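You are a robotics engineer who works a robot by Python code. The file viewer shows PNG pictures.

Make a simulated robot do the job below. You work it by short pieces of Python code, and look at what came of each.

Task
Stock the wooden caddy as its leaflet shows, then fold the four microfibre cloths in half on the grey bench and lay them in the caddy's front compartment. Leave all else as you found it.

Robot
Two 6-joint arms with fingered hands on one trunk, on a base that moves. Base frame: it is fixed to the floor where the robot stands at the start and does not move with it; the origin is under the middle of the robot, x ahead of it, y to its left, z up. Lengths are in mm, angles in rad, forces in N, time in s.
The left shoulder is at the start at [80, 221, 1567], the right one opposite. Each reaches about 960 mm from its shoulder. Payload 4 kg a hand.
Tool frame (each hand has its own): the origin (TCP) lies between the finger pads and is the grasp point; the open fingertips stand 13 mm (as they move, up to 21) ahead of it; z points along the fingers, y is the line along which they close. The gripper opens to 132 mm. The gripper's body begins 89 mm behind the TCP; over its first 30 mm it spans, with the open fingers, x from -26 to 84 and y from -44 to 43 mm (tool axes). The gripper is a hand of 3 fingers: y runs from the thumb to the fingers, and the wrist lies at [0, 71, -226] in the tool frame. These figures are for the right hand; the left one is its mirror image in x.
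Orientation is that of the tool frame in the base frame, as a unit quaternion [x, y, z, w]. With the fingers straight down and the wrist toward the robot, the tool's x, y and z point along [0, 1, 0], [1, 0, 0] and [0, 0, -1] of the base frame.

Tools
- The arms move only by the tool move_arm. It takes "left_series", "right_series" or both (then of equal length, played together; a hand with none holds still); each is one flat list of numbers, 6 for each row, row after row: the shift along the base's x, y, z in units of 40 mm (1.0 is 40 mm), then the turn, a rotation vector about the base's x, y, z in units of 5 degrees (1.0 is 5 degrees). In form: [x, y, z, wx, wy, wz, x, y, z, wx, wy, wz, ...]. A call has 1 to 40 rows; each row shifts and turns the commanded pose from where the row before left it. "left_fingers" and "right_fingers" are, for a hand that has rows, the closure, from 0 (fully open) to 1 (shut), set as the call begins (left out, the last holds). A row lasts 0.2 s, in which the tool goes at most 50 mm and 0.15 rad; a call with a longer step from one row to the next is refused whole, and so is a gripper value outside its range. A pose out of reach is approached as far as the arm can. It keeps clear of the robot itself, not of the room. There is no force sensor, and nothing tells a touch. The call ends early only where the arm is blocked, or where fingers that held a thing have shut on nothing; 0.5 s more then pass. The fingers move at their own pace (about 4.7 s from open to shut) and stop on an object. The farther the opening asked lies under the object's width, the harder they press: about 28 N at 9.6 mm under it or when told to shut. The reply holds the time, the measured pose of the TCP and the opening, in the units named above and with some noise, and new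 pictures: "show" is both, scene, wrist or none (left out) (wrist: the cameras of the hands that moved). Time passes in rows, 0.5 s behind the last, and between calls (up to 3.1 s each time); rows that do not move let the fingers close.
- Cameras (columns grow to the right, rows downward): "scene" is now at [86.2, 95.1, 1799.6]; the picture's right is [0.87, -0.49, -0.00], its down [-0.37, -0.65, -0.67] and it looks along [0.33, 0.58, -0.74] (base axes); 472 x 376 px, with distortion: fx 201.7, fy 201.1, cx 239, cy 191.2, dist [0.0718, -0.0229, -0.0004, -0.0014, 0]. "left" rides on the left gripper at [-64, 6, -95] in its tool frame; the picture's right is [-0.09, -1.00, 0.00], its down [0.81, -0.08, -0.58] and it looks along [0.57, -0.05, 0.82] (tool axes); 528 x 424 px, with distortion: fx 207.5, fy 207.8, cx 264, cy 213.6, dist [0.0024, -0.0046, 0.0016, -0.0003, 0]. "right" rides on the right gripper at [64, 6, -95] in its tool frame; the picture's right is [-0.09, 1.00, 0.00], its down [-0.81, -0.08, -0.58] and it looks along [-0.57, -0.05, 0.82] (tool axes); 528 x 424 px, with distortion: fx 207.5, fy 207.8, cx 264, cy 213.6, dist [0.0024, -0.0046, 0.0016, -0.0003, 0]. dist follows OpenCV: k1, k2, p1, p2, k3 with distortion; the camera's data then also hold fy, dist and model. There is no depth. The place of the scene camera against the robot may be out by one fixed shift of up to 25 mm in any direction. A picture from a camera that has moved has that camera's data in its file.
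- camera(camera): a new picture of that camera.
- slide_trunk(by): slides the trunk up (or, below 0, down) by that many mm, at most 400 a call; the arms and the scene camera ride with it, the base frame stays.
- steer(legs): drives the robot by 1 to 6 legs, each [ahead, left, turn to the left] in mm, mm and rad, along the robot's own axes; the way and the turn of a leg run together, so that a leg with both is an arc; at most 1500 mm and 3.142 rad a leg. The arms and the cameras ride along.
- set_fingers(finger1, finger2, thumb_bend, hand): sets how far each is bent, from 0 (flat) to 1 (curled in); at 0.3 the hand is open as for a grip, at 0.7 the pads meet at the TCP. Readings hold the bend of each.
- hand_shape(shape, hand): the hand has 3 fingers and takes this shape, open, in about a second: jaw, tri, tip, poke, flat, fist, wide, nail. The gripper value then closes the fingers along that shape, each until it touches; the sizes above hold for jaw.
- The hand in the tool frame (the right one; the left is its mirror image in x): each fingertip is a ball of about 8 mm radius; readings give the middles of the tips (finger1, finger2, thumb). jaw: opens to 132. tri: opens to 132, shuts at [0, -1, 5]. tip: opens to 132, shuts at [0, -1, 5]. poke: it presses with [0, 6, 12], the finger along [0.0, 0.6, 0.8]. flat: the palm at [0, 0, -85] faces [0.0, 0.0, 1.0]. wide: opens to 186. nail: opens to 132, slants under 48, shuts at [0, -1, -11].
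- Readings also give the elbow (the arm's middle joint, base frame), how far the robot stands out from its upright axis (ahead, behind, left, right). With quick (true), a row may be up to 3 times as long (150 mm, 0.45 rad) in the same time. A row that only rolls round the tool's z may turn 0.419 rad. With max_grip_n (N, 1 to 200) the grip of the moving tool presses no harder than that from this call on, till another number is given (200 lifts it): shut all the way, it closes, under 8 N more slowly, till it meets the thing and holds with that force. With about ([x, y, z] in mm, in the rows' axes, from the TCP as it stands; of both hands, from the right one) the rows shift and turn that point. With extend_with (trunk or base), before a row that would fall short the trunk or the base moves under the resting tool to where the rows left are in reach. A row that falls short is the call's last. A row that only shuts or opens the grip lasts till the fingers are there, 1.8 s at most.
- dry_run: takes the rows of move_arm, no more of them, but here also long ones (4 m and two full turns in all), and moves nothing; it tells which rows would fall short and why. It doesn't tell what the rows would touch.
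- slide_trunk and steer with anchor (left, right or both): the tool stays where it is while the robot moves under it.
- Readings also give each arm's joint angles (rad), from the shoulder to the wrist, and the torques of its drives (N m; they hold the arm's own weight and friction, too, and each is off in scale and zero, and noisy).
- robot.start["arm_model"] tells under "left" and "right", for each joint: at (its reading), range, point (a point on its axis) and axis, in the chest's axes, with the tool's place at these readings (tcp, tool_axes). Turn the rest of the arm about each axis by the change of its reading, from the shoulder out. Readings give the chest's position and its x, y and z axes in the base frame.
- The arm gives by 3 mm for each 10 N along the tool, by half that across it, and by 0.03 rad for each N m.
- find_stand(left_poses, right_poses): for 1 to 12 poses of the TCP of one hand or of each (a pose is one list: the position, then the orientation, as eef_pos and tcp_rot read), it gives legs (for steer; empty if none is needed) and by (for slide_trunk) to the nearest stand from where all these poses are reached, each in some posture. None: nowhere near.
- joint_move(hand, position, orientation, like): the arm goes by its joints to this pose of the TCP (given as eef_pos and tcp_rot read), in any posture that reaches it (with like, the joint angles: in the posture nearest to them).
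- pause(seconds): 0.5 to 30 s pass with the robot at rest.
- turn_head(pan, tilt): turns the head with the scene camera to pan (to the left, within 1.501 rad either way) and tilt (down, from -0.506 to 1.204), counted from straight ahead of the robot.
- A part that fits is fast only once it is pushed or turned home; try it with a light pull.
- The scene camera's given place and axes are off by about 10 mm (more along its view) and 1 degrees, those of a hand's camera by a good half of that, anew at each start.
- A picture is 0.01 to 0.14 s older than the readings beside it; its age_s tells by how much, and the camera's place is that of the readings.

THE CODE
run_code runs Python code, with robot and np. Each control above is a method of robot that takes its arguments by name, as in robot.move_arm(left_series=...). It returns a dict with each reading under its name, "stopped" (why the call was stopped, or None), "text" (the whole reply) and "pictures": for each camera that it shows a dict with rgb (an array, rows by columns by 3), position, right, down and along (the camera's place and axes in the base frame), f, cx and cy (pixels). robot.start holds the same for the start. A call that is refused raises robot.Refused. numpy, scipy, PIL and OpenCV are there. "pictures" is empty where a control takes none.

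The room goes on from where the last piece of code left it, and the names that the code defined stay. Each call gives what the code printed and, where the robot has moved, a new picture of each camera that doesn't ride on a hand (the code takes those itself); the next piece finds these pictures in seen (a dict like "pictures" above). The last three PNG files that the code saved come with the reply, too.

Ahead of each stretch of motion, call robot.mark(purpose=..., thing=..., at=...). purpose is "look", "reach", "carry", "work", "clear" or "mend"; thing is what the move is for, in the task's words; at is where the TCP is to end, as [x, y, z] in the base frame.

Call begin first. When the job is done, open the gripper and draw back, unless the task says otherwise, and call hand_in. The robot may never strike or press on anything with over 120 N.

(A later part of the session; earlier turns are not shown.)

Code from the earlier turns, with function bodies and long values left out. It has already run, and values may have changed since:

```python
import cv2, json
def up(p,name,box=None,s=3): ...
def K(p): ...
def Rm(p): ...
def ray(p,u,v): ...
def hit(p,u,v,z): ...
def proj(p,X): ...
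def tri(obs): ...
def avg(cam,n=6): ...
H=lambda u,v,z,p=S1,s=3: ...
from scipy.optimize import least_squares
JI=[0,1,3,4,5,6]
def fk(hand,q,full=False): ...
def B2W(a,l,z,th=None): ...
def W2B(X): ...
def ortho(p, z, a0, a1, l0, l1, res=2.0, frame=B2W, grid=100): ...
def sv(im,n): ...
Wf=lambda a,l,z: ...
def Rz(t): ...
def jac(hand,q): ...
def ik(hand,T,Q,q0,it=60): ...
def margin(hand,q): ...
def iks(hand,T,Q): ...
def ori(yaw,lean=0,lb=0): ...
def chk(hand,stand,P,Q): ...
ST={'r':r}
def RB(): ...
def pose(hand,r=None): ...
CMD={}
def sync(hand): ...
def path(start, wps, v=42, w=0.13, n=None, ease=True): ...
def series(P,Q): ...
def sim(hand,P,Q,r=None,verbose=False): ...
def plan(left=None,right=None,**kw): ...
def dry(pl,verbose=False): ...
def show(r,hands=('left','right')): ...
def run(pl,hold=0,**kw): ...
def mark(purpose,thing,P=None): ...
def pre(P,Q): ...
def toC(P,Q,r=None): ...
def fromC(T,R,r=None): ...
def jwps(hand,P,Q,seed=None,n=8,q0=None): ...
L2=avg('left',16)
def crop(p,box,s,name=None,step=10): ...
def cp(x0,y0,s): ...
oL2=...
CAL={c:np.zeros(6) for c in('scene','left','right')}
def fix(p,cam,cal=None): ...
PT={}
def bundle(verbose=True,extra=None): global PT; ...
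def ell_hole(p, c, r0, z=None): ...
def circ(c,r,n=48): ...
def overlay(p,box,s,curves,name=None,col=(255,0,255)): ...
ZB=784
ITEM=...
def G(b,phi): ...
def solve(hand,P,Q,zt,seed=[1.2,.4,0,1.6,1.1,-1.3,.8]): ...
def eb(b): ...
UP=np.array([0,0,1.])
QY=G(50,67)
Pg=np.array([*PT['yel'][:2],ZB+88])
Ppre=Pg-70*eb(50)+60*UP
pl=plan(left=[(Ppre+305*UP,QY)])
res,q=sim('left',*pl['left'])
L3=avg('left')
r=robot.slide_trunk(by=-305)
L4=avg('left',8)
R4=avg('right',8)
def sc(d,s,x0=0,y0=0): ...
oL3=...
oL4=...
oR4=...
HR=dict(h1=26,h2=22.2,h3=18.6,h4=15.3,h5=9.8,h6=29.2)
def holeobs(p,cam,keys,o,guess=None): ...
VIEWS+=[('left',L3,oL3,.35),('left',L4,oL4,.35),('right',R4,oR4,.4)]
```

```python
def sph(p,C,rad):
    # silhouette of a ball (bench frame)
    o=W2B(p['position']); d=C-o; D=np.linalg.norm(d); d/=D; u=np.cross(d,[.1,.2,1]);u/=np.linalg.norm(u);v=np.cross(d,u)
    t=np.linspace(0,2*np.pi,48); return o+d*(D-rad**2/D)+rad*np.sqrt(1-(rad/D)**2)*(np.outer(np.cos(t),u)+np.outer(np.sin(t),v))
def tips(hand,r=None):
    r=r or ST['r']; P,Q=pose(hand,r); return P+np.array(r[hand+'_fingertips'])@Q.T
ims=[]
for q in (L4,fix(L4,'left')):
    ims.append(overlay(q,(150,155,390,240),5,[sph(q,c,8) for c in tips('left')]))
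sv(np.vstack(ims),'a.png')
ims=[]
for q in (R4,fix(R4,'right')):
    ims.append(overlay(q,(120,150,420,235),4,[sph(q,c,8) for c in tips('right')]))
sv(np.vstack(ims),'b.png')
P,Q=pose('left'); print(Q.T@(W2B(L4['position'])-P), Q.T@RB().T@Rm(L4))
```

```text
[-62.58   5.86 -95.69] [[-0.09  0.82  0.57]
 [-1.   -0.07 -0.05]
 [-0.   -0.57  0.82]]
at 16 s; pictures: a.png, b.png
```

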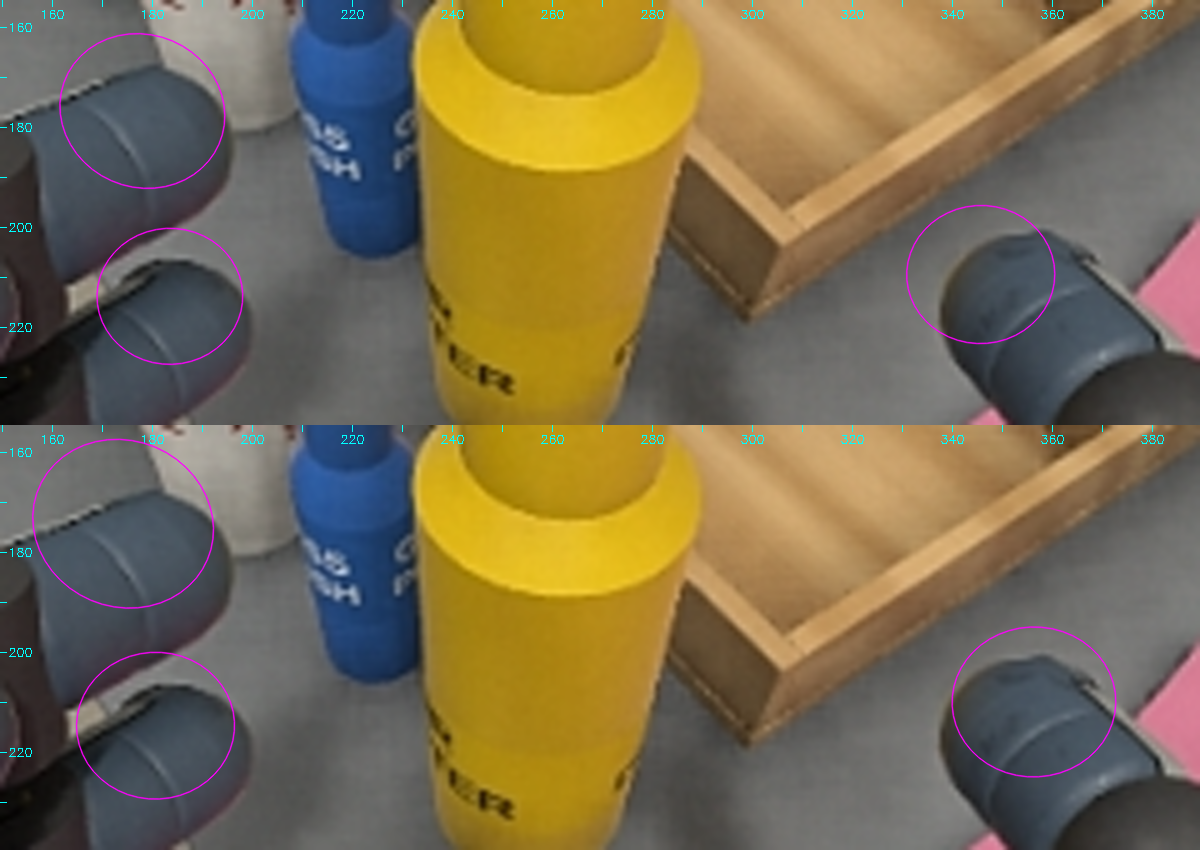

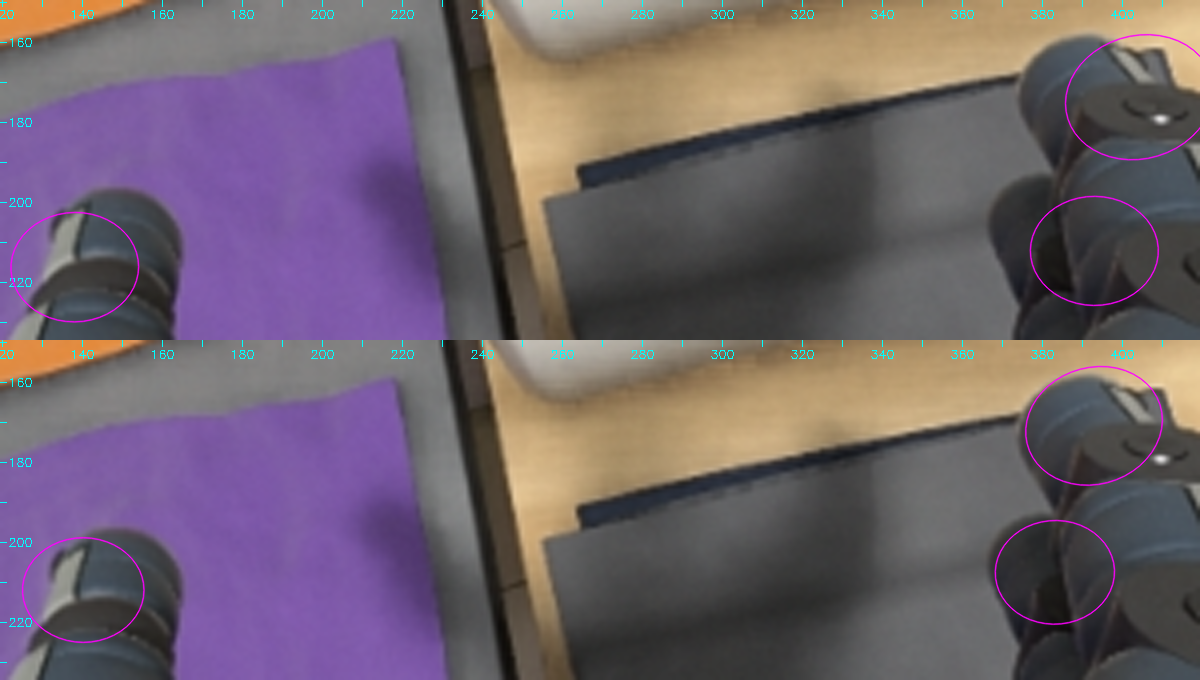

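```python
# nominal camera in the tool frame, from the readings
def camtool(p,hand,r):
    P,Q=pose(hand,r); q=dict(p); q['position']=Q.T@(W2B(p['position'])-P); R=Q.T@RB().T@Rm(p); q['right'],q['down'],q['along']=R.T; return q
rr=[robot.camera(camera='left') for i in range(1)]; print(rr[0].keys())
def nomcam(p,hand):
    q=dict(p); s=1 if hand=='left' else -1
    c=camtool(p,hand,ST['r']); q['right'],q['down'],q['along']=c['right'],c['down'],c['along']; q['position']=np.array([-64.*s,6,-95]); return q
TL=nomcam(L4,'left');TR=nomcam(R4,'right'); print(camtool(R4,'right',ST['r'])['position'])
TIPOBS=[('left',TL,[[-12,46.3,4.8],[12,46.3,4.8],[0,-47.5,4.4],[-12,74,5],[12,74,5],[0,-75,4.3]],[(179.7,183.7),(185.7,219.7),(352.6,215.5),(122.7,179.2),(135,216.7),(402.7,219.7)]),
        ('right',TR,[[12,74,5],[-12,74,5],[0,-75,4.3]],[(391.5,173.7),(381.8,206.5),(149.5,210)])]
def extra(X,cal):
    return np.concatenate([((proj(fix(T,c,cal[c]),P)-np.array(uv))/1.3).ravel() for c,T,P,uv in TIPOBS])
s=bundle(extra=extra); print(extra(PT,CAL)*1.3)
```

```text
dict_keys(['stopped', 'text', 'taken', 'pictures'])
[ 63.7    5.14 -95.08]
rms 0.5801134331260673 max 2.8205854473467045
scene [  5.9   -6.94 -12.86  -1.1    5.4  -17.59] [4.43 4.76 2.66 4.11 3.76 2.67]
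left [-1.83 -1.89  5.27  4.96 -6.14 -0.41] [0.51 0.38 0.57 1.91 2.51 2.22]
right [ -1.9    1.82 -11.28 -11.69   6.58   1.32] [0.66 0.59 0.8  2.25 2.03 1.83]
h1 [1123.72  676.58  811.97] [1.65 1.91 1.35]
h2 [1123.28  605.97  811.96] [1.48 1.68 1.35]
h3 [1122.98  542.73  811.97] [1.4  1.51 1.34]
h4 [1123.01  486.41  811.97] [1.34 1.38 1.34]
h5 [1122.89  438.97  811.98] [1.29 1.28 1.33]
h6 [1122.56  377.36  811.97] [1.24 1.18 1.33]
cBR [1161.92  334.51  811.96] [1.37 1.21 1.33]
cBL [1163.89  712.46  811.93] [1.85 2.1  1.36]
cFL [916.58 715.63 818.02] [1.5  2.04 1.72]
cFR [912.96 335.34 820.03] [0.94 0.94 1.36]
gFL [1093.99  285.1   784.07] [1.22 1.09 1.34]
gBL [1341.79  272.74  784.63] [1.91 1.55 1.43]
gBR [1334.72   25.25  784.66] [1.93 1.56 1.45]
gFR [1082.93   37.    784.75] [1.27 1.45 1.43]
pBL [1054.64  281.03  785.99] [1.17 1.03 1.35]
pBR [1057.47   33.3   784.43] [1.14 1.33 1.44]
pFR [806.29  32.71 784.84] [1.02 1.33 1.38]
pFL [802.03 279.76 784.58] [0.79 0.85 1.4 ]
oBL [1337.53   -3.25  784.79] [1.93 1.49 1.44]
oBR [1340.58 -252.01  784.8 ] [2.12 1.16 1.42]
oFR [1089.99 -251.82  784.81] [1.23 0.92 1.44]
oFL [1085.61   -5.05  784.82] [1.17 1.23 1.42]
vBL [1061.7   -10.8   785.32] [1.13 1.35 1.46]
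vBR [1048.06 -258.65  784.67] [1.12 0.89 1.44]
vFR [ 798.09 -243.57  784.49] [1.06 0.87 1.43]
vFL [811.64   3.04 784.68] [1.01 1.25 1.38]
yel [855.64 359.5  924.84] [0.72 0.76 0.95]
whi [844.35 491.73 890.31] [0.9  1.07 1.12]
blu [849.2  423.7  876.77] [0.84 0.95 1.17]
gre [841.98 560.28 866.18] [1.05 1.28 1.27]
red [844.35 626.94 845.09] [1.67 3.9  7.63]
bru [863.34 699.96 896.45] [1.69 4.71 1.8 ]
foot [1174.82  310.38  781.69] [1.59 1.3  1.58]
[-0.32 -1.05 -0.31  1.1   1.1   0.88  0.26 -1.2   0.57  0.35 -1.17  0.51  0.08 -1.13 -0.09  0.51 -0.66  0.79]
at 16 s; pictures: none, as the robot has not moved
```

```python
ZB=783
Lc=fix(L4,'left')
def hitp(p,u,v,ax,val):
    o=W2B(p['position']);d=W2B(ray(p,u,v)); return o+d*(val-o[ax])/d[ax]
f=cp(250,0,4.5)
print('shelf top',hitp(Lc,*f(1082,335),1,310),'bottom',hitp(Lc,*f(1035,385),1,310),'leaflet corner',hitp(Lc,*f(1097,298),1,312), 'foot',hitp(Lc,*f(737,713),2,ZB))
T=fix(TL,'left')
def hitT(u,v,x): d=ray(T,u,v);o=T['position']; return o+d*(x-o[0])/d[0]
print('f1 distal',hitT(134,185,-21),'f1 mid',hitT(58,243,-23),hitT(15,250,-23),'thumb mid',hitT(468,296,-12),hitT(507,315,-12))
f=cp(0,0,2.5)
print('inner floor',hitp(Lc,*f(615,178),0,1085),hitp(Lc,*f(485,213),0,923),hitp(Lc,*f(615,178),1,708))
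IT={'yel':[(24.3,0),(24.3,104),(15.7,116),(15.7,141)],'whi':[(20.7,0),(20.7,76),(11,87),(11,106.5)],'blu':[(13.8,0),(13.8,63),(8.5,72),(8.5,93)],'gre':[(17.2,0),(17.2,66),(17.2,83)],'red':[(27.7,0),(27.7,46),(27.7,62)],'bru':[(8,0),(8,66),(8,79),(11,113)]}
cv=[circ((*PT[k][:2],ZB+h),r) for k in IT for r,h in IT[k]]
overlay(Lc,(100,15,320,255),5,cv,'a.png');
for d in (22,):
    overlay(Lc,(250,40,420,160),7,[circ(PT[k]-[0,0,dd],HR[k]) for k in HR for dd in(0,d)],'b.png')
```

```text
shelf top [1200.49  310.    916.44] bottom [1195.85  310.    903.11] leaflet corner [1186.6   312.    928.15] foot [1172.85  308.18  783.  ]
f1 distal [-21.    55.21 -16.92] f1 mid [-23.    55.26 -51.96] [-23.    62.63 -55.06] thumb mid [-12.   -58.56 -52.1 ] [-12.   -65.73 -57.72]
inner floor [1085.    706.98  787.53] [923.   637.97 824.6 ] [1085.72  708.    786.99]
at 16 s; pictures: a.png, b.png
```

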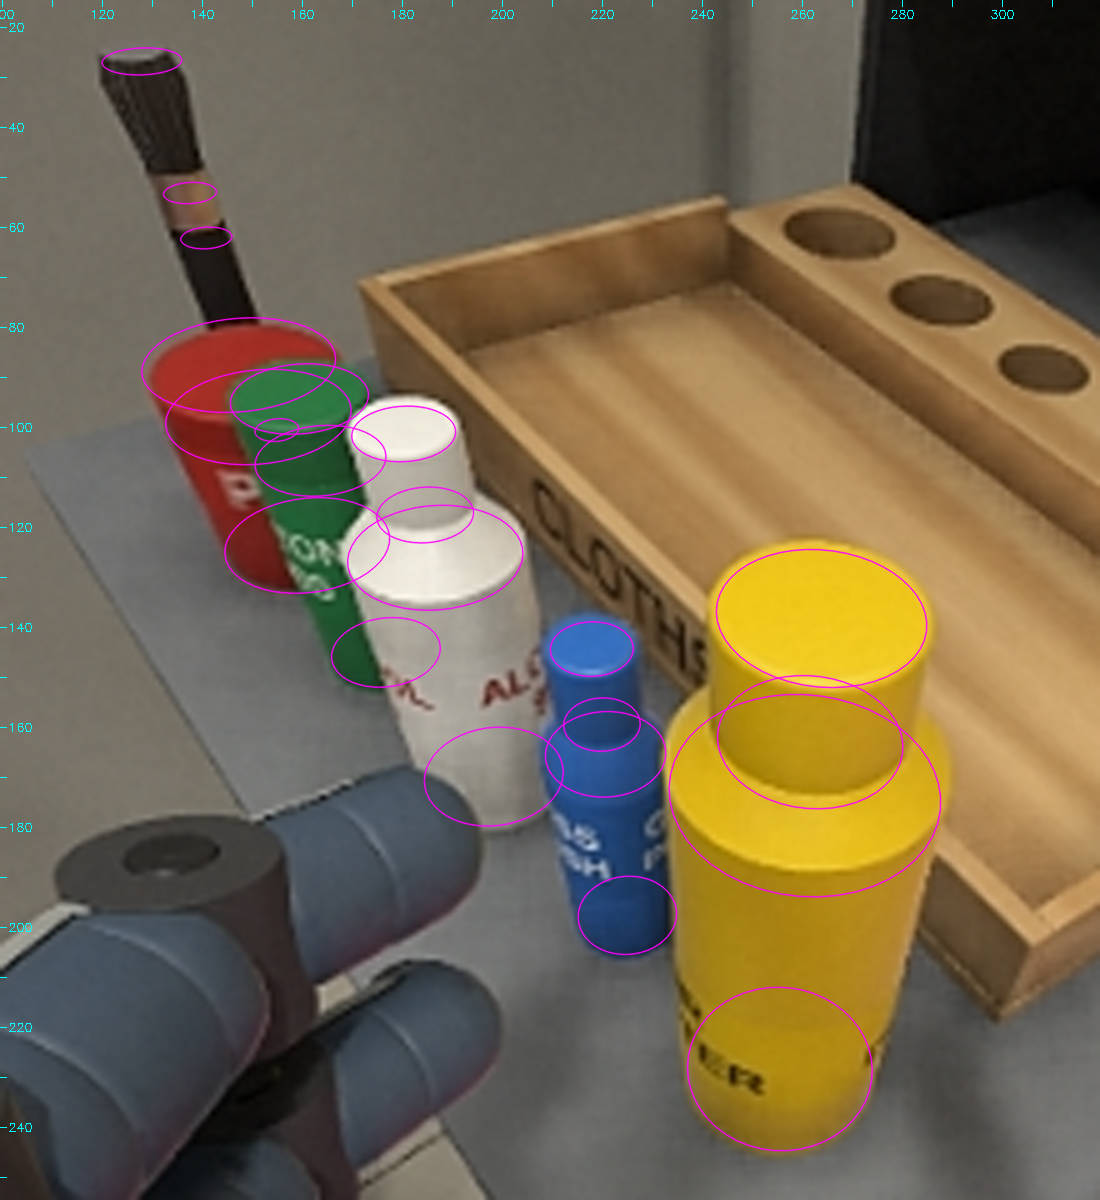

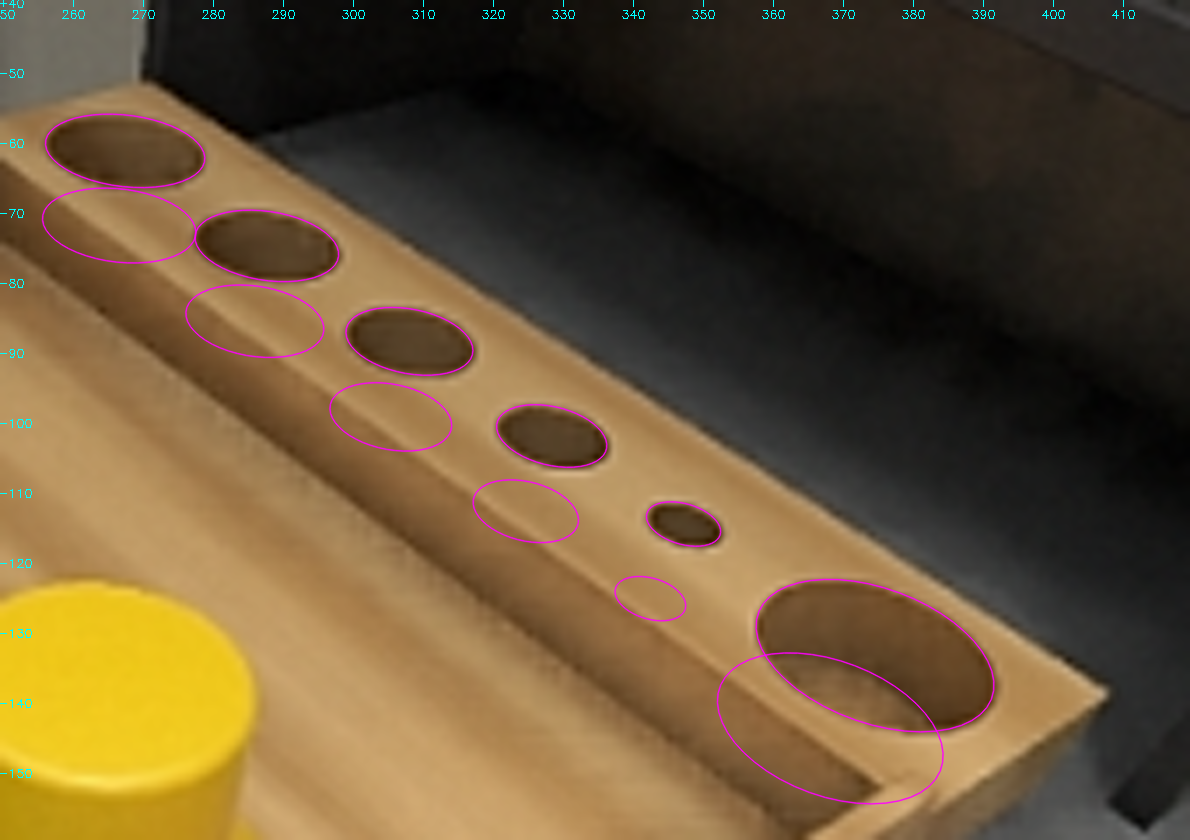

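```python
def tcp_for(C,Q): return np.array(C,float)-Q@np.array([0,0,4.0])
def clos(gap): return float(np.clip(1-gap/131.8,0,1))
def grip(hand,val,force=None,n=1):
    kw={hand+'_series':[0.]*6*n,hand+'_fingers':val}
    if force: kw['max_grip_n']=force
    r=robot.move_arm(**kw); ST['r']=r; show(r,[hand]); print(r[hand+'_fingertips']); return r
CMD['left']=(CMD['left'][0],CMD['left'][1])
QY=G(48,68)
Pg=tcp_for([*PT['yel'][:2],ZB+84],QY)
pl=plan(left=[(Pg-25*eb(48)+14*UP,QY,30),(Pg,QY,18)]); sim('left',*pl['left'])
mark('reach','yellow bottle',Pg)
r=run(pl,left_fingers=clos(68))
L5=avg('left',4)
r=grip('left',1.0,12)
L6=avg('left',4)
IT['yel']=[(24.7,0),(24.7,108.5),(16.2,119),(16.2,141.5)]
ims=[overlay(fix(p,'left'),(170,60,360,340),3,[circ((*PT['yel'][:2],ZB+h),r_) for r_,h in IT['yel']]) for p in (L5,L6)]
sv(np.hstack(ims),'a.png')
```

```text
left rows 5 err 0.2 margin 0.06 step 0.10 elbow z 899 end q [ 1.32 -0.36  2.2   1.12 -1.17  0.7 ]
t 17.6 stopped None chest z 1262.4
left [853.38 357.13 867.2 ] err [ 0.22  0.39 -1.3 ] rot err [-0.45  0.19  0.3 ] gap 67.5 q [ 1.32 -0.37  2.21  1.11 -1.18  0.7 ] tq [ 0.39  0.72  8.3   0.7   0.27 -0.43]
t 19.3 stopped None chest z 1262.4
left [853.34 357.04 867.6 ] err [ 0.18  0.3  -0.9 ] rot err [-0.45  0.19  0.3 ] gap 44.6 q [ 1.32 -0.37  2.21  1.11 -1.18  0.7 ] tq [ 0.05  0.5   7.7   0.77  0.35 -0.48]
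[[-11.7, 31.6, 4.9], [11.6, 31.6, 5.1], [-0.5, -30.2, 3.7]]
at 19 s; pictures: scene, a.png
```

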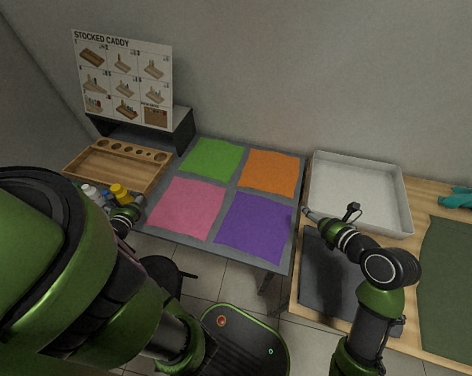

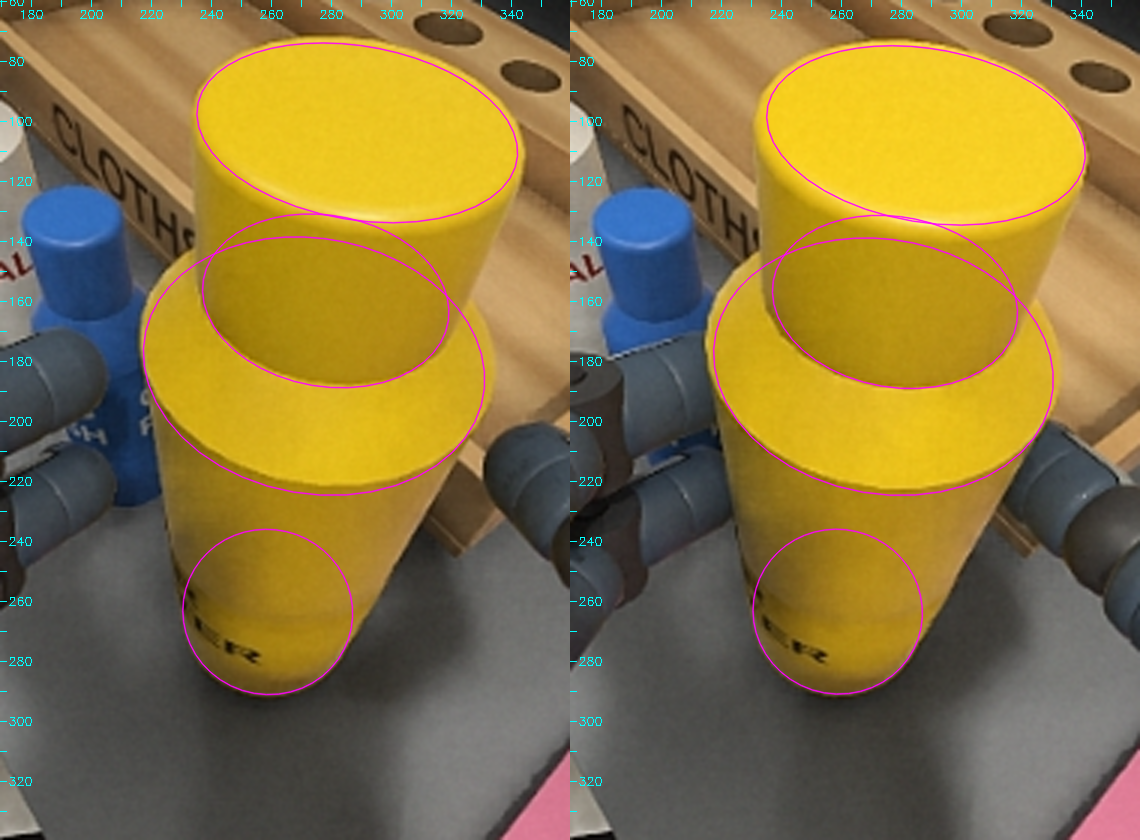

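```python
HT=dict(yel=(25,142),whi=(21,108),blu=(14,94),gre=(17.5,84),red=(28,62),bru=(11,114))
POS={k:np.array([*PT[k][:2],ZB]) for k in HT}
def hand_spheres(hand,P,Q,gap):
    t=gap/2+8.5; S=[]
    for x,sg in((12,1),(-12,1),(0,-1)):
        ch=np.array([[x,sg*t,5,8.5],[x,sg*(t*.75+20),-16,10],[x,sg*(t*.5+33),-52,12],[x,sg*33,-100,14]])
        for i in range(3):
            for u in np.linspace(0,1,4,endpoint=False): S.append(ch[i]*(1-u)+ch[i+1]*u)
    sx=-1 if hand=='left' else 1
    S+=[[0,20,-112,28],[0,-20,-112,28],[0,0,-145,42],[0,25,-175,42],[0,71,-226,55],[sx*64,6,-108,22],[sx*45,6,-125,20]]
    S=np.array(S); return np.c_[P+S[:,:3]@Q.T,S[:,3]]
def dbox(X,lo,hi): return np.linalg.norm(np.maximum(np.maximum(np.array(lo)-X,X-np.array(hi)),0),axis=1)
def dcyl(X,c,r,h): return np.hypot(np.maximum(np.linalg.norm(X[:,:2]-c[:2],axis=1)-r,0),np.maximum(X[:,2]-c[2]-h,0))
def dleaf(X):
    a=np.array([1176,922.]);b=np.array([1326,1186.]);p=X[:,[0,2]];u=np.clip((p-a)@(b-a)/((b-a)@(b-a)),0,1)
    return np.hypot(np.linalg.norm(p-a-np.outer(u,b-a),axis=1),np.maximum(np.maximum(303-X[:,1],X[:,1]-725),0))
BOX={'shelf':([1172,303,900],[1360,725,922]),'sideR':([1172,303,ZB],[1360,316,922]),'sideL':([1172,712,ZB],[1360,725,922]),'block':([1084,335,ZB],[1164,714,812]),'wallF':([912,335,ZB],[923,716,819]),'wallR':([912,335,ZB],[1090,343,819]),'wallL':([912,707,ZB],[1090,716,819]),'bench':([765,-280,ZB-30],[1365,780,ZB]),'wall':([1370,-2000,0],[1500,2000,3000]),'wood':([660,-2000,750],[1370,-285,805]),'tray':([1030,-700,750],[1370,-305,865])}
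def clear(hand,P,Q,gap,skip=(),held=None):
    r=ST['r'];q=np.array(r[hand+'_joint angles']); out={}
    for i,(p,o) in enumerate(zip(P,Q)):
        q,e=ik(hand,*toC(p,o),q); J=[fromC(x,np.eye(3))[0] for x in jac(hand,q)[3]]
        S=hand_spheres(hand,p,o,gap); nh=len(S)
        S=np.vstack([S]+[np.r_[J[4]*(1-u)+J[3]*u,45] for u in np.linspace(0,1,8)]+[np.r_[J[2],65]])
        if held is not None: S=np.vstack([S,np.c_[p+held[:,:3]@o.T,held[:,3]]])
        X=S[:,:3]; D={k:dbox(X,*v) for k,v in BOX.items()}; D['leaf']=dleaf(X)
        for k in POS: D[k]=dcyl(X,POS[k],*HT[k])
        for k,d in D.items():
            if k in skip: continue
            d=d-S[:,3]; j=d.argmin()
            if k not in out or d[j]<out[k][0]: out[k]=(round(d[j]),i,'finger' if j<36 else 'hand' if j<nh else 'arm' if j<nh+9 else 'held')
    print({k:v for k,v in sorted(out.items(),key=lambda kv:kv[1][0]) if v[0]<35})
HELD={}
def take(k):
    P,Q=pose('left'); HELD.update(k=k,base=Q.T@(POS[k]-P),ax=Q.T@UP)
def heldS():
    k=HELD['k'];r_,h=HT[k]; b=HELD['base'];ax=HELD['ax']; u=np.cross(ax,[0,1,0]);u/=np.linalg.norm(u);v=np.cross(ax,u)
    return np.array([np.r_[b+ax*z+r_*(np.cos(t)*u+np.sin(t)*v),0] for z in (0,h/2,h) for t in np.linspace(0,6.28,12,endpoint=False)])
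take('yel'); print(HELD)
def over(k,h,Q): return PT[ITEM[k]['h']]+h*UP-Q@HELD['base']
P0=CMD['left'][0]; Pt=over('yel',14,QY)
pl=plan(left=[(P0+[3,-3,45],QY,25),(P0+[90,60,80],QY),(Pt+[-45,-45,22],QY),(Pt,QY,25)]); sim('left',*pl['left']); clear('left',*pl['left'],45,skip=['yel'],held=heldS())
Pd=over('yel',-22,QY); p2=path((Pt,QY),[(Pd,QY)]); clear('left',*p2,66,skip=['yel'])
```

```text
{'k': 'yel', 'base': array([76.9 ,  0.15, 35.43]), 'ax': array([-0.92, -0.  , -0.38])}
left rows 15 err 0.1 margin 0.24 step 0.19 elbow z 886 end q [ 1.14  0.87  0.65  1.23 -0.88  0.43]
{'bench': (1, 0, 'held'), 'block': (14, 15, 'held'), 'shelf': (16, 15, 'finger'), 'blu': (19, 0, 'finger'), 'wallL': (22, 15, 'held'), 'leaf': (23, 15, 'finger'), 'wallF': (29, 3, 'held'), 'wallR': (31, 2, 'held')}
{'shelf': (8, 0, 'finger'), 'leaf': (16, 0, 'finger'), 'wallL': (34, 2, 'finger')}
at 19 s; pictures: none, as the robot has not moved
```

```python
mark('carry','yellow bottle into the leftmost hole',Pd)
r=run(pl)
L7=avg('left',6)
def heldcirc(h,rad,r=None):
    P,Q=pose('left',r); b=P+Q@HELD['base'];ax=Q@HELD['ax']; u=np.cross(ax,[0,1,0]);u/=np.linalg.norm(u);v=np.cross(ax,u);t=np.linspace(0,2*np.pi,48)
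    return b+ax*h+rad*(np.outer(np.cos(t),u)+np.outer(np.sin(t),v))
q=fix(L7,'left')
overlay(q,(160,60,440,340),4,[heldcirc(h,r_) for r_,h in IT['yel']]+[circ(PT[k],HR[k]) for k in HR],'a.png');
crop(L7,(0,0,528,424),2,'b.png',20);
```

```text
t 23.5 stopped None chest z 1262.4
left [1121.6  674.2  909.2] err [ 0.47  0.72 -1.34] rot err [-0.08  0.01  0.23] gap 44.6 q [ 1.15  0.84  0.71  1.22 -0.89  0.47] tq [ 0.07 22.52  9.16  0.77  0.17 -0.55]
at 23 s; pictures: scene, a.png, b.png
```

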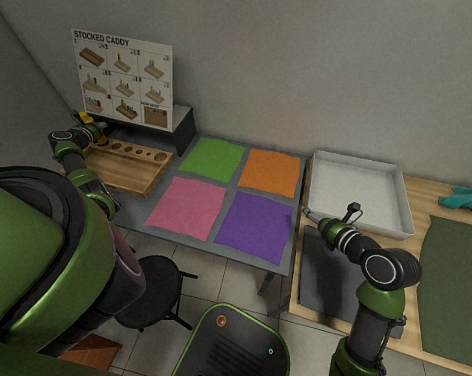

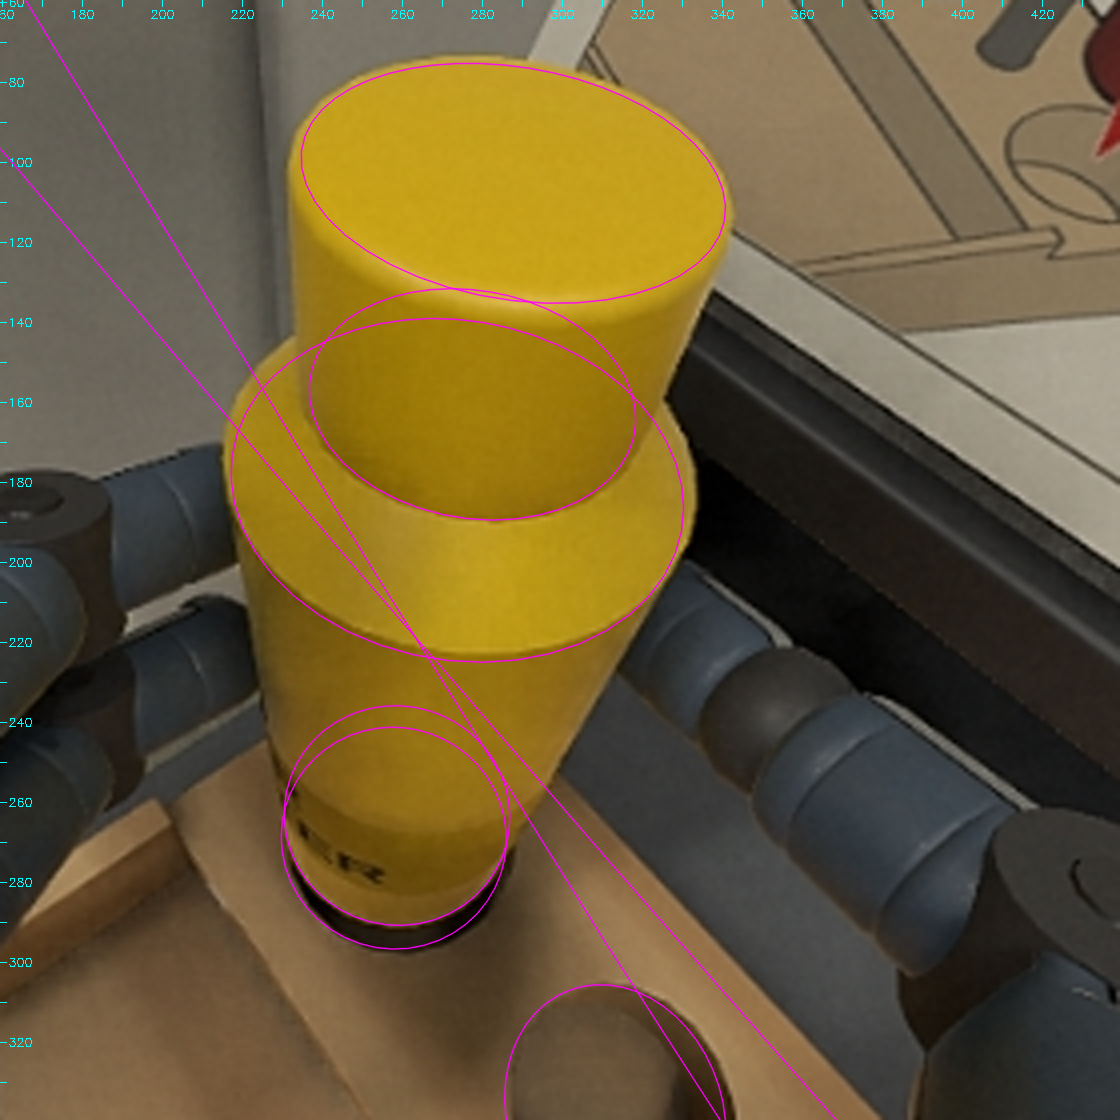

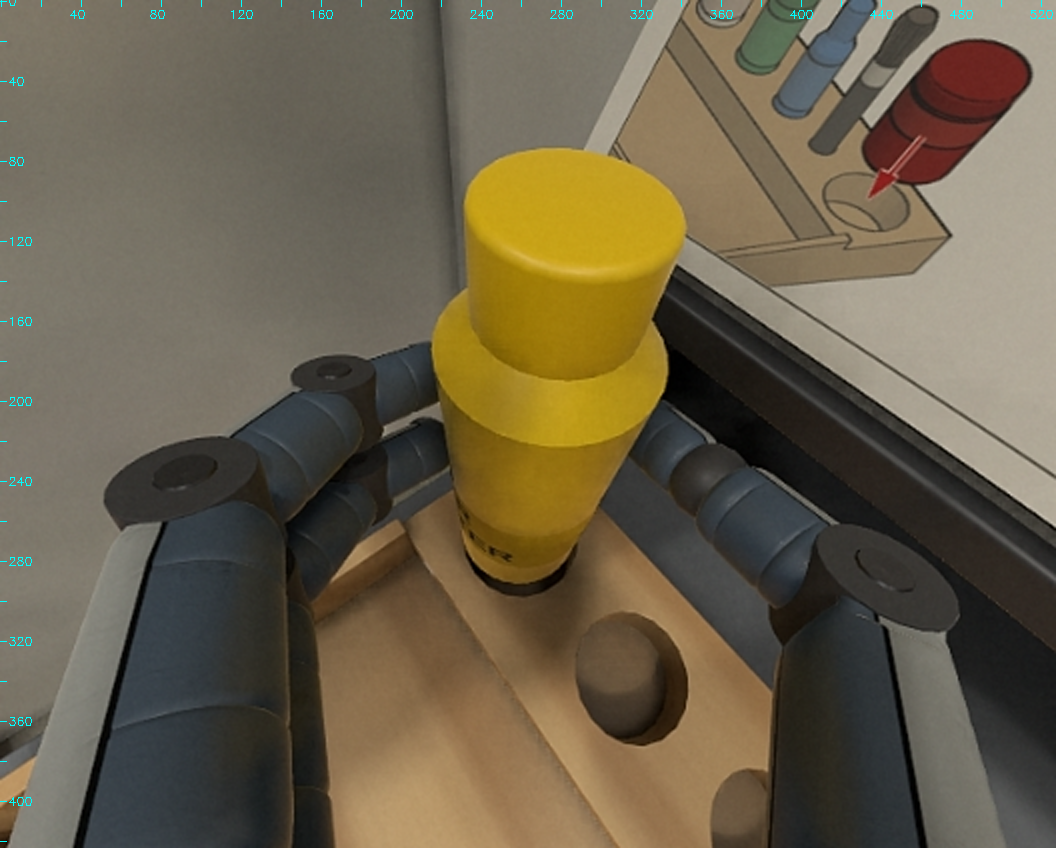

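```python
def arcfit(p,c,rad,pol,half=65,win=3.5,free=False,ch=None):
    img=p['rgb'].astype(np.float32); g=img.mean(2) if ch is None else img@np.float32(ch)
    z=c[2]; c=np.array(c[:2],float); o=W2B(p['position']); 
    for it in range(3):
        t0=np.arctan2(o[1]-c[1],o[0]-c[0]); th=t0+np.radians(np.linspace(-half,half,61)); rr=np.arange(rad-win,rad+win,.1)
        X=np.stack([c[0]+np.outer(np.cos(th),rr),c[1]+np.outer(np.sin(th),rr),np.full((61,len(rr)),z)],-1)
        uv=proj(p,X.reshape(-1,3)@RB().T).reshape(61,-1,2).astype(np.float32)
        I=cv2.remap(g,uv[...,0],uv[...,1],cv2.INTER_CUBIC); I=cv2.GaussianBlur(I,(0,0),3,sigmaY=.7); D=np.gradient(I,axis=1); D=np.abs(D) if pol==0 else pol*D
        k=D.argmax(1); w=np.maximum(D.max(1),0); E=X[np.arange(61),k,:2]
        s=least_squares(lambda x:(np.linalg.norm(E-x[:2],axis=1)-(x[2] if free else rad))*np.sqrt(w/w.max()),[*c,rad],loss='cauchy',f_scale=.3)
        c=s.x[:2]
        if free: rad=s.x[2]
    return np.r_[c,z],rad,float(np.median(np.abs(s.fun)))
def safe(p,X): 
    c=(np.atleast_2d(X)@RB().T-p['position'])@Rm(p); return (c[:,2]>10).all() and (np.hypot(c[:,0],c[:,1])/c[:,2]<2).all()
_ov=overlay
def overlay(p,box,s,curves,name=None,col=(255,0,255)): return _ov(p,box,s,[c for c in curves if safe(p,c)],name,col)
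P,Q=pose('left'); B=P+Q@HELD['base']; print('pred base',B)
b=arcfit(q,B,24.7,-1); print('base',b, arcfit(q,B,24.7,-1,free=True))
h=arcfit(q,PT['h1'],26.1,1); print('hole',h,arcfit(q,PT['h1'],26.1,1,free=True,half=80),PT['h1'])
print('h2',arcfit(q,PT['h2'],22.3,1,half=180,free=True),PT['h2'])
overlay(q,(220,240,350,380),8,[circ(b[0],b[1]),circ(h[0],h[1])],'a.png');
```

```text
pred base [1124.17  677.19  824.63]
base (array([1123.96,  676.87,  824.63]), 24.7, 0.07005261140242675) (array([1123.91,  676.83,  824.63]), np.float64(24.64984300371906), 0.06858664978970973)
hole (array([1124.54,  675.12,  811.97]), 26.1, 0.085540064764333) (array([1124.27,  674.87,  811.97]), np.float64(25.7941070395771), 0.07832907682418243) [1123.72  676.58  811.97]
h2 (array([1124.23,  604.7 ,  811.96]), np.float64(22.65118447276899), 0.03543881537036765) [1123.28  605.97  811.96]
at 23 s; pictures: a.png
```

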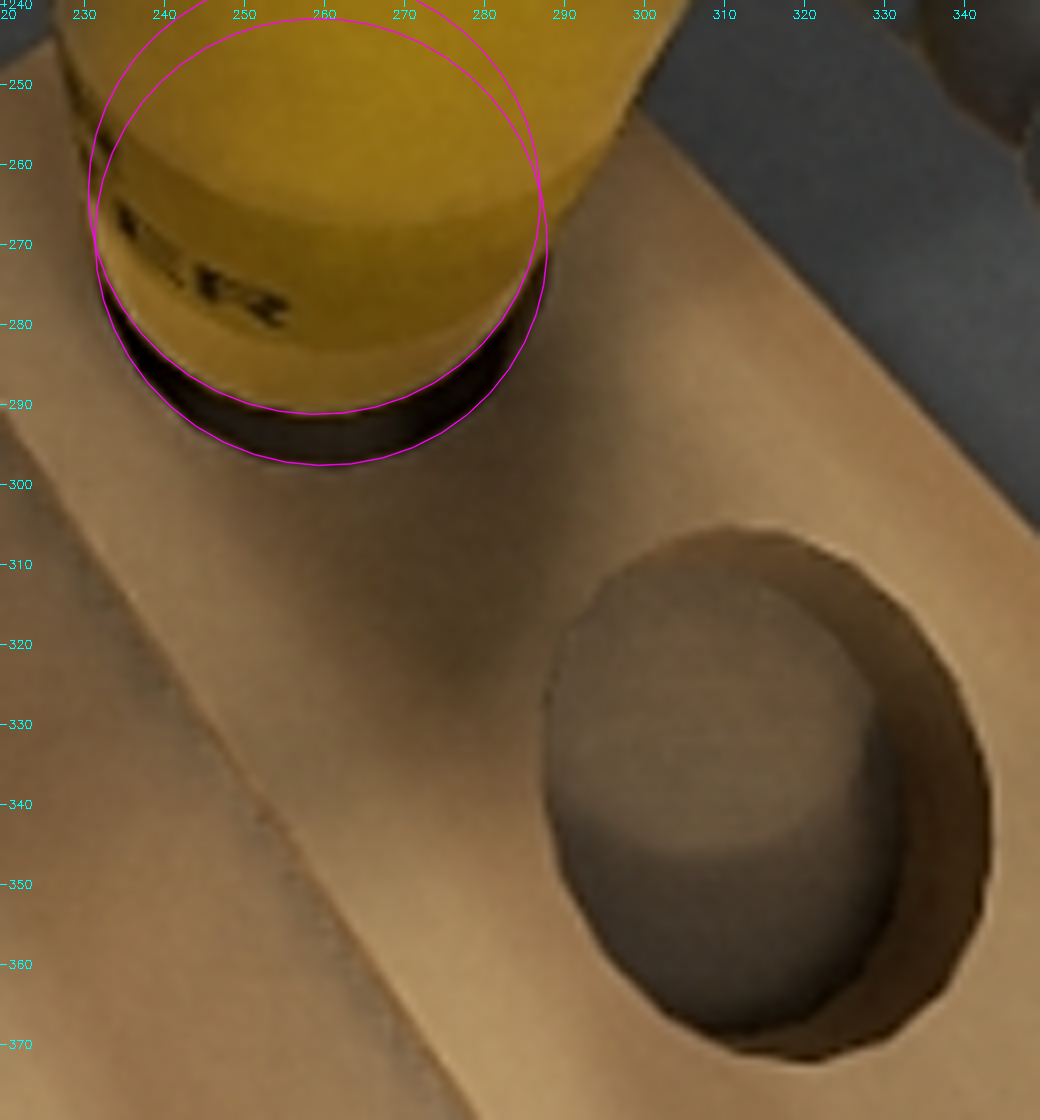

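```python
def measure(k,rb,rh,name='a.png',half=65,pb=-1,chb=None):
    p=avg('left',6); q=fix(p,'left'); P,Q=pose('left'); B=P+Q@HELD['base']
    H_=PT[ITEM[k]['h']]; b=arcfit(q,B,rb,pb,half=half,win=2.5,ch=chb); h=arcfit(q,H_,rh,1,half=half,win=2.5)
    print('pred base',B,'base',b,'hole',h,'offset',h[0]-b[0])
    uv=proj(q,B2W(*H_))[0].astype(int); w=int(rh*1.5+22)
    im=overlay(q,(uv[0]-w,uv[1]-w,uv[0]+w,uv[1]+w),500//w*1.0,[circ(b[0],rb),circ(h[0],rh)]); 
    im2=crop(q,(uv[0]-w,uv[1]-w,uv[0]+w,uv[1]+w),500//w*1.0)
    sv(cv2.resize(np.hstack([im,im2]),None,fx=.7,fy=.7,interpolation=cv2.INTER_AREA),name); ST['L']=p
    return h[0]-b[0]
def shift(hand,d,v=10,**kw):
    pl=plan(**{hand:[(CMD[hand][0]+np.array(d,float),CMD[hand][1],v)]},ease=False); return run(pl,**kw)
PT['h1'][:2]=[1124.5,675.1]
r=shift('left',[.7,-1.6,-8.5],5)
off=measure('yel',24.7,26.1)
```

```text
t 24.3 stopped None chest z 1262.4
left [1122.18  672.53  900.3 ] err [ 0.35  0.65 -1.74] rot err [-0.03  0.08  0.09] gap 44.6 q [ 1.15  0.84  0.68  1.24 -0.88  0.43] tq [-0.18 23.21  8.54  0.93  0.3  -0.67]
pred base [1124.64  675.59  815.72] base (array([1124.36,  675.15,  815.72]), 24.7, 0.07350077244583154) hole (array([1124.39,  674.98,  811.97]), 26.1, 0.07352666460876953) offset [ 0.03 -0.17 -3.75]
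at 24 s; pictures: scene, a.png
```

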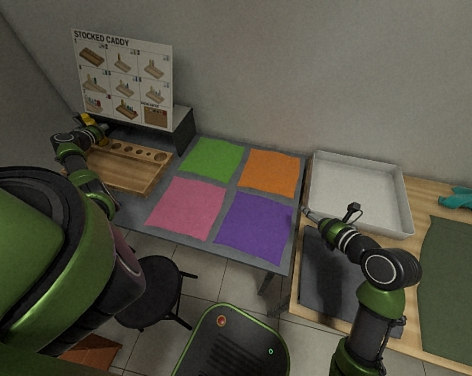

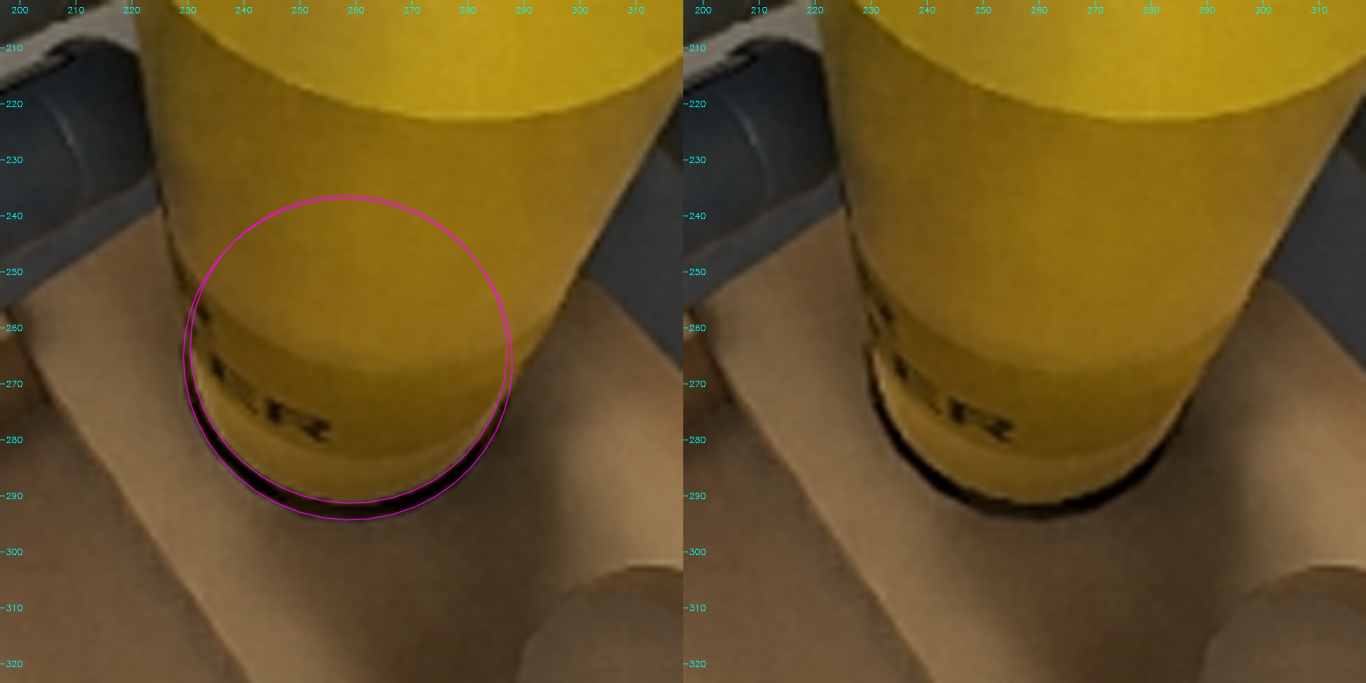

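```python
P0=CMD['left'][0]
pl=plan(left=[(P0+[0,-.1,-8],QY,4),(P0+[0,-.1,-27.5],QY,7)],ease=False)
r=run(pl)
L8=avg('left',4); q=fix(L8,'left')
P,Q=pose('left'); print('base',P+Q@HELD['base'])
overlay(q,(160,60,440,340),4,[heldcirc(h,r_) for r_,h in IT['yel'][1:]]+[circ(PT[k],HR[k]) for k in HR],'a.png');
```

```text
t 25.9 stopped None chest z 1262.5
left [1122.16  672.97  875.5 ] err [0.33 1.19 0.96] rot err [ 0.09 -0.05  0.16] gap 44.6 q [ 1.15  0.89  0.51  1.34 -0.85  0.28] tq [ 0.21 18.51  6.34  0.25 -0.24 -0.18]
base [1124.81  676.22  790.94]
at 26 s; pictures: scene, a.png
```

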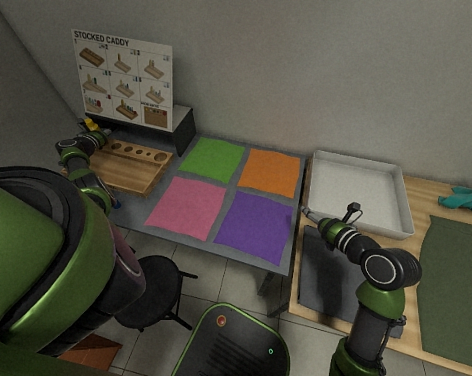

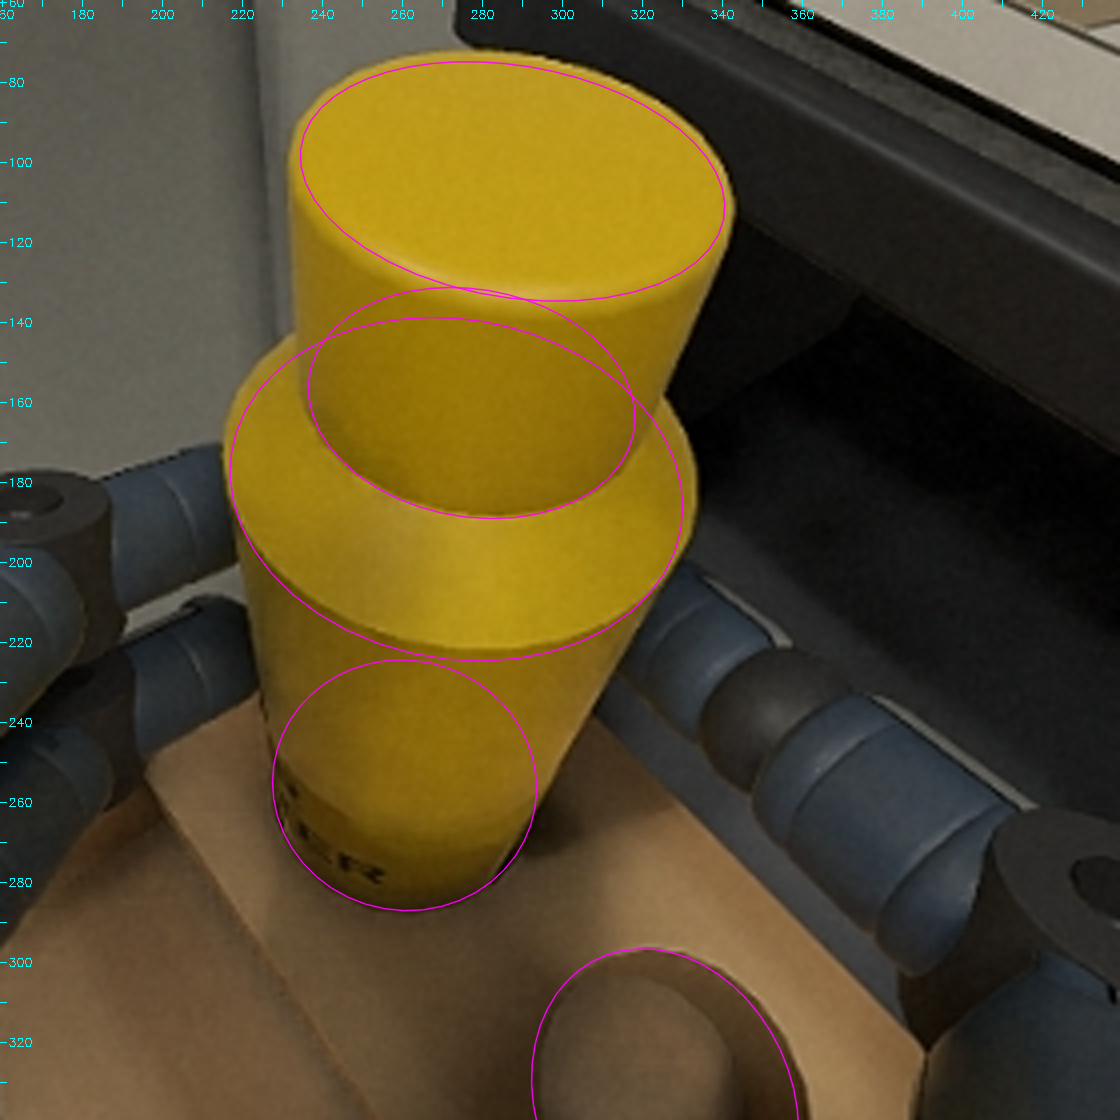

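```python
POS['yel']=np.array([1124.5,675.1,791]); ZH=791
for k in ('h2','h3','h4','h5','h6'): PT[k][:2]+=[.9,-1.3]
GH=dict(whi=60,gre=62,blu=50,bru=58,red=47); DIA=dict(whi=42,gre=35,blu=28,bru=17,red=55.5)
def clr1(P,Q,gap,pos,skip):
    q,e=ik('left',*toC(P,Q),[1.2,.4,0,1.6,1.0,-1.1,.8]); J=[fromC(x,np.eye(3))[0] for x in jac('left',q)[3]]
    S=hand_spheres('left',P,Q,gap); S=np.vstack([S]+[np.r_[J[4]*(1-u)+J[3]*u,45] for u in np.linspace(0,1,8)]+[np.r_[J[2],65]])
    X=S[:,:3]; D={k:dbox(X,*v) for k,v in BOX.items()}; D['leaf']=dleaf(X)
    for k in pos:
        if k!=skip: D[k]=dcyl(X,pos[k],*HT[k])
    m=min(D,key=lambda k:(D[k]-S[:,3]).min()); return '%3.0f%s%s'%((D[m]-S[:,3]).min(),m[:5].ljust(5),'!' if e>1 or margin('left',q)<.08 else ' ')
pos=dict(POS)
for k in ('whi','gre','blu','bru','red'):
    print(k)
    for phi in (50,60,70):
        print('  pick ',phi,*[str(b)+':'+clr1(tcp_for(pos[k]+GH[k]*UP,G(b,phi)),G(b,phi),DIA[k]+16,pos,k) for b in (20,35,50,65,80,95,110)])
    pos[k]=np.array([*PT[ITEM[k]['h']][:2],ZH])
    for phi in (50,60,70):
        print('  place',phi,*[str(b)+':'+clr1(tcp_for(pos[k]+GH[k]*UP,G(b,phi)),G(b,phi),DIA[k]+14,pos,k) for b in (20,35,50,65,80,95,110)])
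```

```text
whi
  pick  50 20: -8blu  ! 35:-12blu    50:-12blu    65: -3blu    80:  8blu    95: 15blu    110: -0blu   
  pick  60 20: -7blu    35:-12blu    50:-12blu    65:-12blu    80:  0blu    95:  6blu    110: -1blu   
  pick  70 20: -7blu    35:-12blu    50:-12blu    65:-12blu    80:  0blu    95:  3blu    110: -2blu   
  place 50 20: -0yel  ! 35:  5yel    50: 13yel    65: 11shelf  80: -0shelf  95:-12shelf  110:-24shelf!
  place 60 20:  1yel  ! 35:  6yel    50: 15yel    65: 18shelf  80:  7shelf  95: -9shelf  110:-37shelf!
  place 70 20:  2yel  ! 35:  8yel    50: 11blu    65: 19block  80: 16shelf  95: -7shelf! 110:-42shelf!
gre
  pick  50 20:  1red  ! 35:  4red    50: 10red    65: 18red    80: 25blu    95: 22blu    110: 25red   
  pick  60 20:  3red    35:  6red    50: 12red    65: 15blu    80:  4blu    95:  0blu    110:  6blu   
  pick  70 20:  3red    35:  8red    50: 14red    65:  5blu    80:-16blu    95:-23blu    110:-11blu   
  place 50 20: -1whi    35:  4whi    50: 11whi    65: 12shelf  80:  0shelf  95:-11shelf  110:-23leaf !
  place 60 20:  1whi    35:  6whi    50: 13whi    65: 18shelf  80:  6shelf  95: -9shelf  110:-35shelf!
  place 70 20:  2whi    35:  7whi    50: 15whi    65: 21block  80: 15shelf  95: -8shelf  110:-42shelf!
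blu
  pick  50 20: 32bench! 35: 32bench  50: 32bench  65: 29wallF  80: 25wallF  95: 23wallF  110: 22wallF 
  pick  60 20: 31bench  35: 31bench  50: 31bench  65: 29wallF  80: 24wallF  95: 20wallF  110: 19wallF 
  pick  70 20: 30bench  35: 30bench  50: 30bench  65: 28wallF  80: 22wallF  95: 18wallF  110: 16wallF 
  place 50 20: -1gre    35:  3gre    50:  9gre    65: 11block  80:  7shelf  95: -8shelf  110:-28shelf!
  place 60 20:  0gre    35:  4gre    50: 10block  65: 10block  80: 10block  95: -9shelf  110:-38shelf!
  place 70 20:  1gre    35:  6gre    50:  9block  65:  9block  80:  9block  95: -5shelf  110:-34shelf!
bru
  pick  50 20:  2red  ! 35:  6red    50: 13red    65: 22red    80: 16red    95:  4red    110: -4red   
  pick  60 20: -1red  ! 35:  1red    50:  6red    65: 14red    80:  9red    95: -2red    110: -7red   
  pick  70 20: -5red  ! 35: -4red    50: -0red    65:  6red    80: -0red    95:-10red    110:-11red   
  place 50 20: -2blu    35:  1blu    50:  6blu    65: 12blu    80:  5shelf  95: -9shelf  110:-26shelf!
  place 60 20: -1blu    35:  3blu    50:  8blu    65: 14blu    80: 11shelf  95: -8shelf  110:-38shelf!
  place 70 20:  1blu    35:  4blu    50: 10blu    65: 16blu    80: 17block  95: -6shelf  110:-42sideR!
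red
  pick  50 20: 29bench  35: 29bench  50: 26wallF  65: 21wallF  80: 17wallF  95: 16wallF  110: 16wallF 
  pick  60 20: 28bench  35: 28bench  50: 26wallF  65: 21wallF  80: 17wallF  95: 15wallF  110: 14wallF 
  pick  70 20: 27bench  35: 27bench  50: 26wallF  65: 21wallF  80: 16wallF  95: 12wallF  110: 11wallF 
  place 50 20: -0bru    35:  8block  50:  8block  65:  4sideR  80: -3sideR  95:-10sideR  110:-24shelf!
  place 60 20:  1bru    35:  7block  50:  7block  65:  5sideR  80: -8sideR  95:-13sideR  110:-14sideR!
  place 70 20:  2bru    35:  6block  50:  6block  65:  5sideR  80: -8sideR  95:-13sideR! 110:-14sideR!
at 26 s; pictures: none, as the robot has not moved
```

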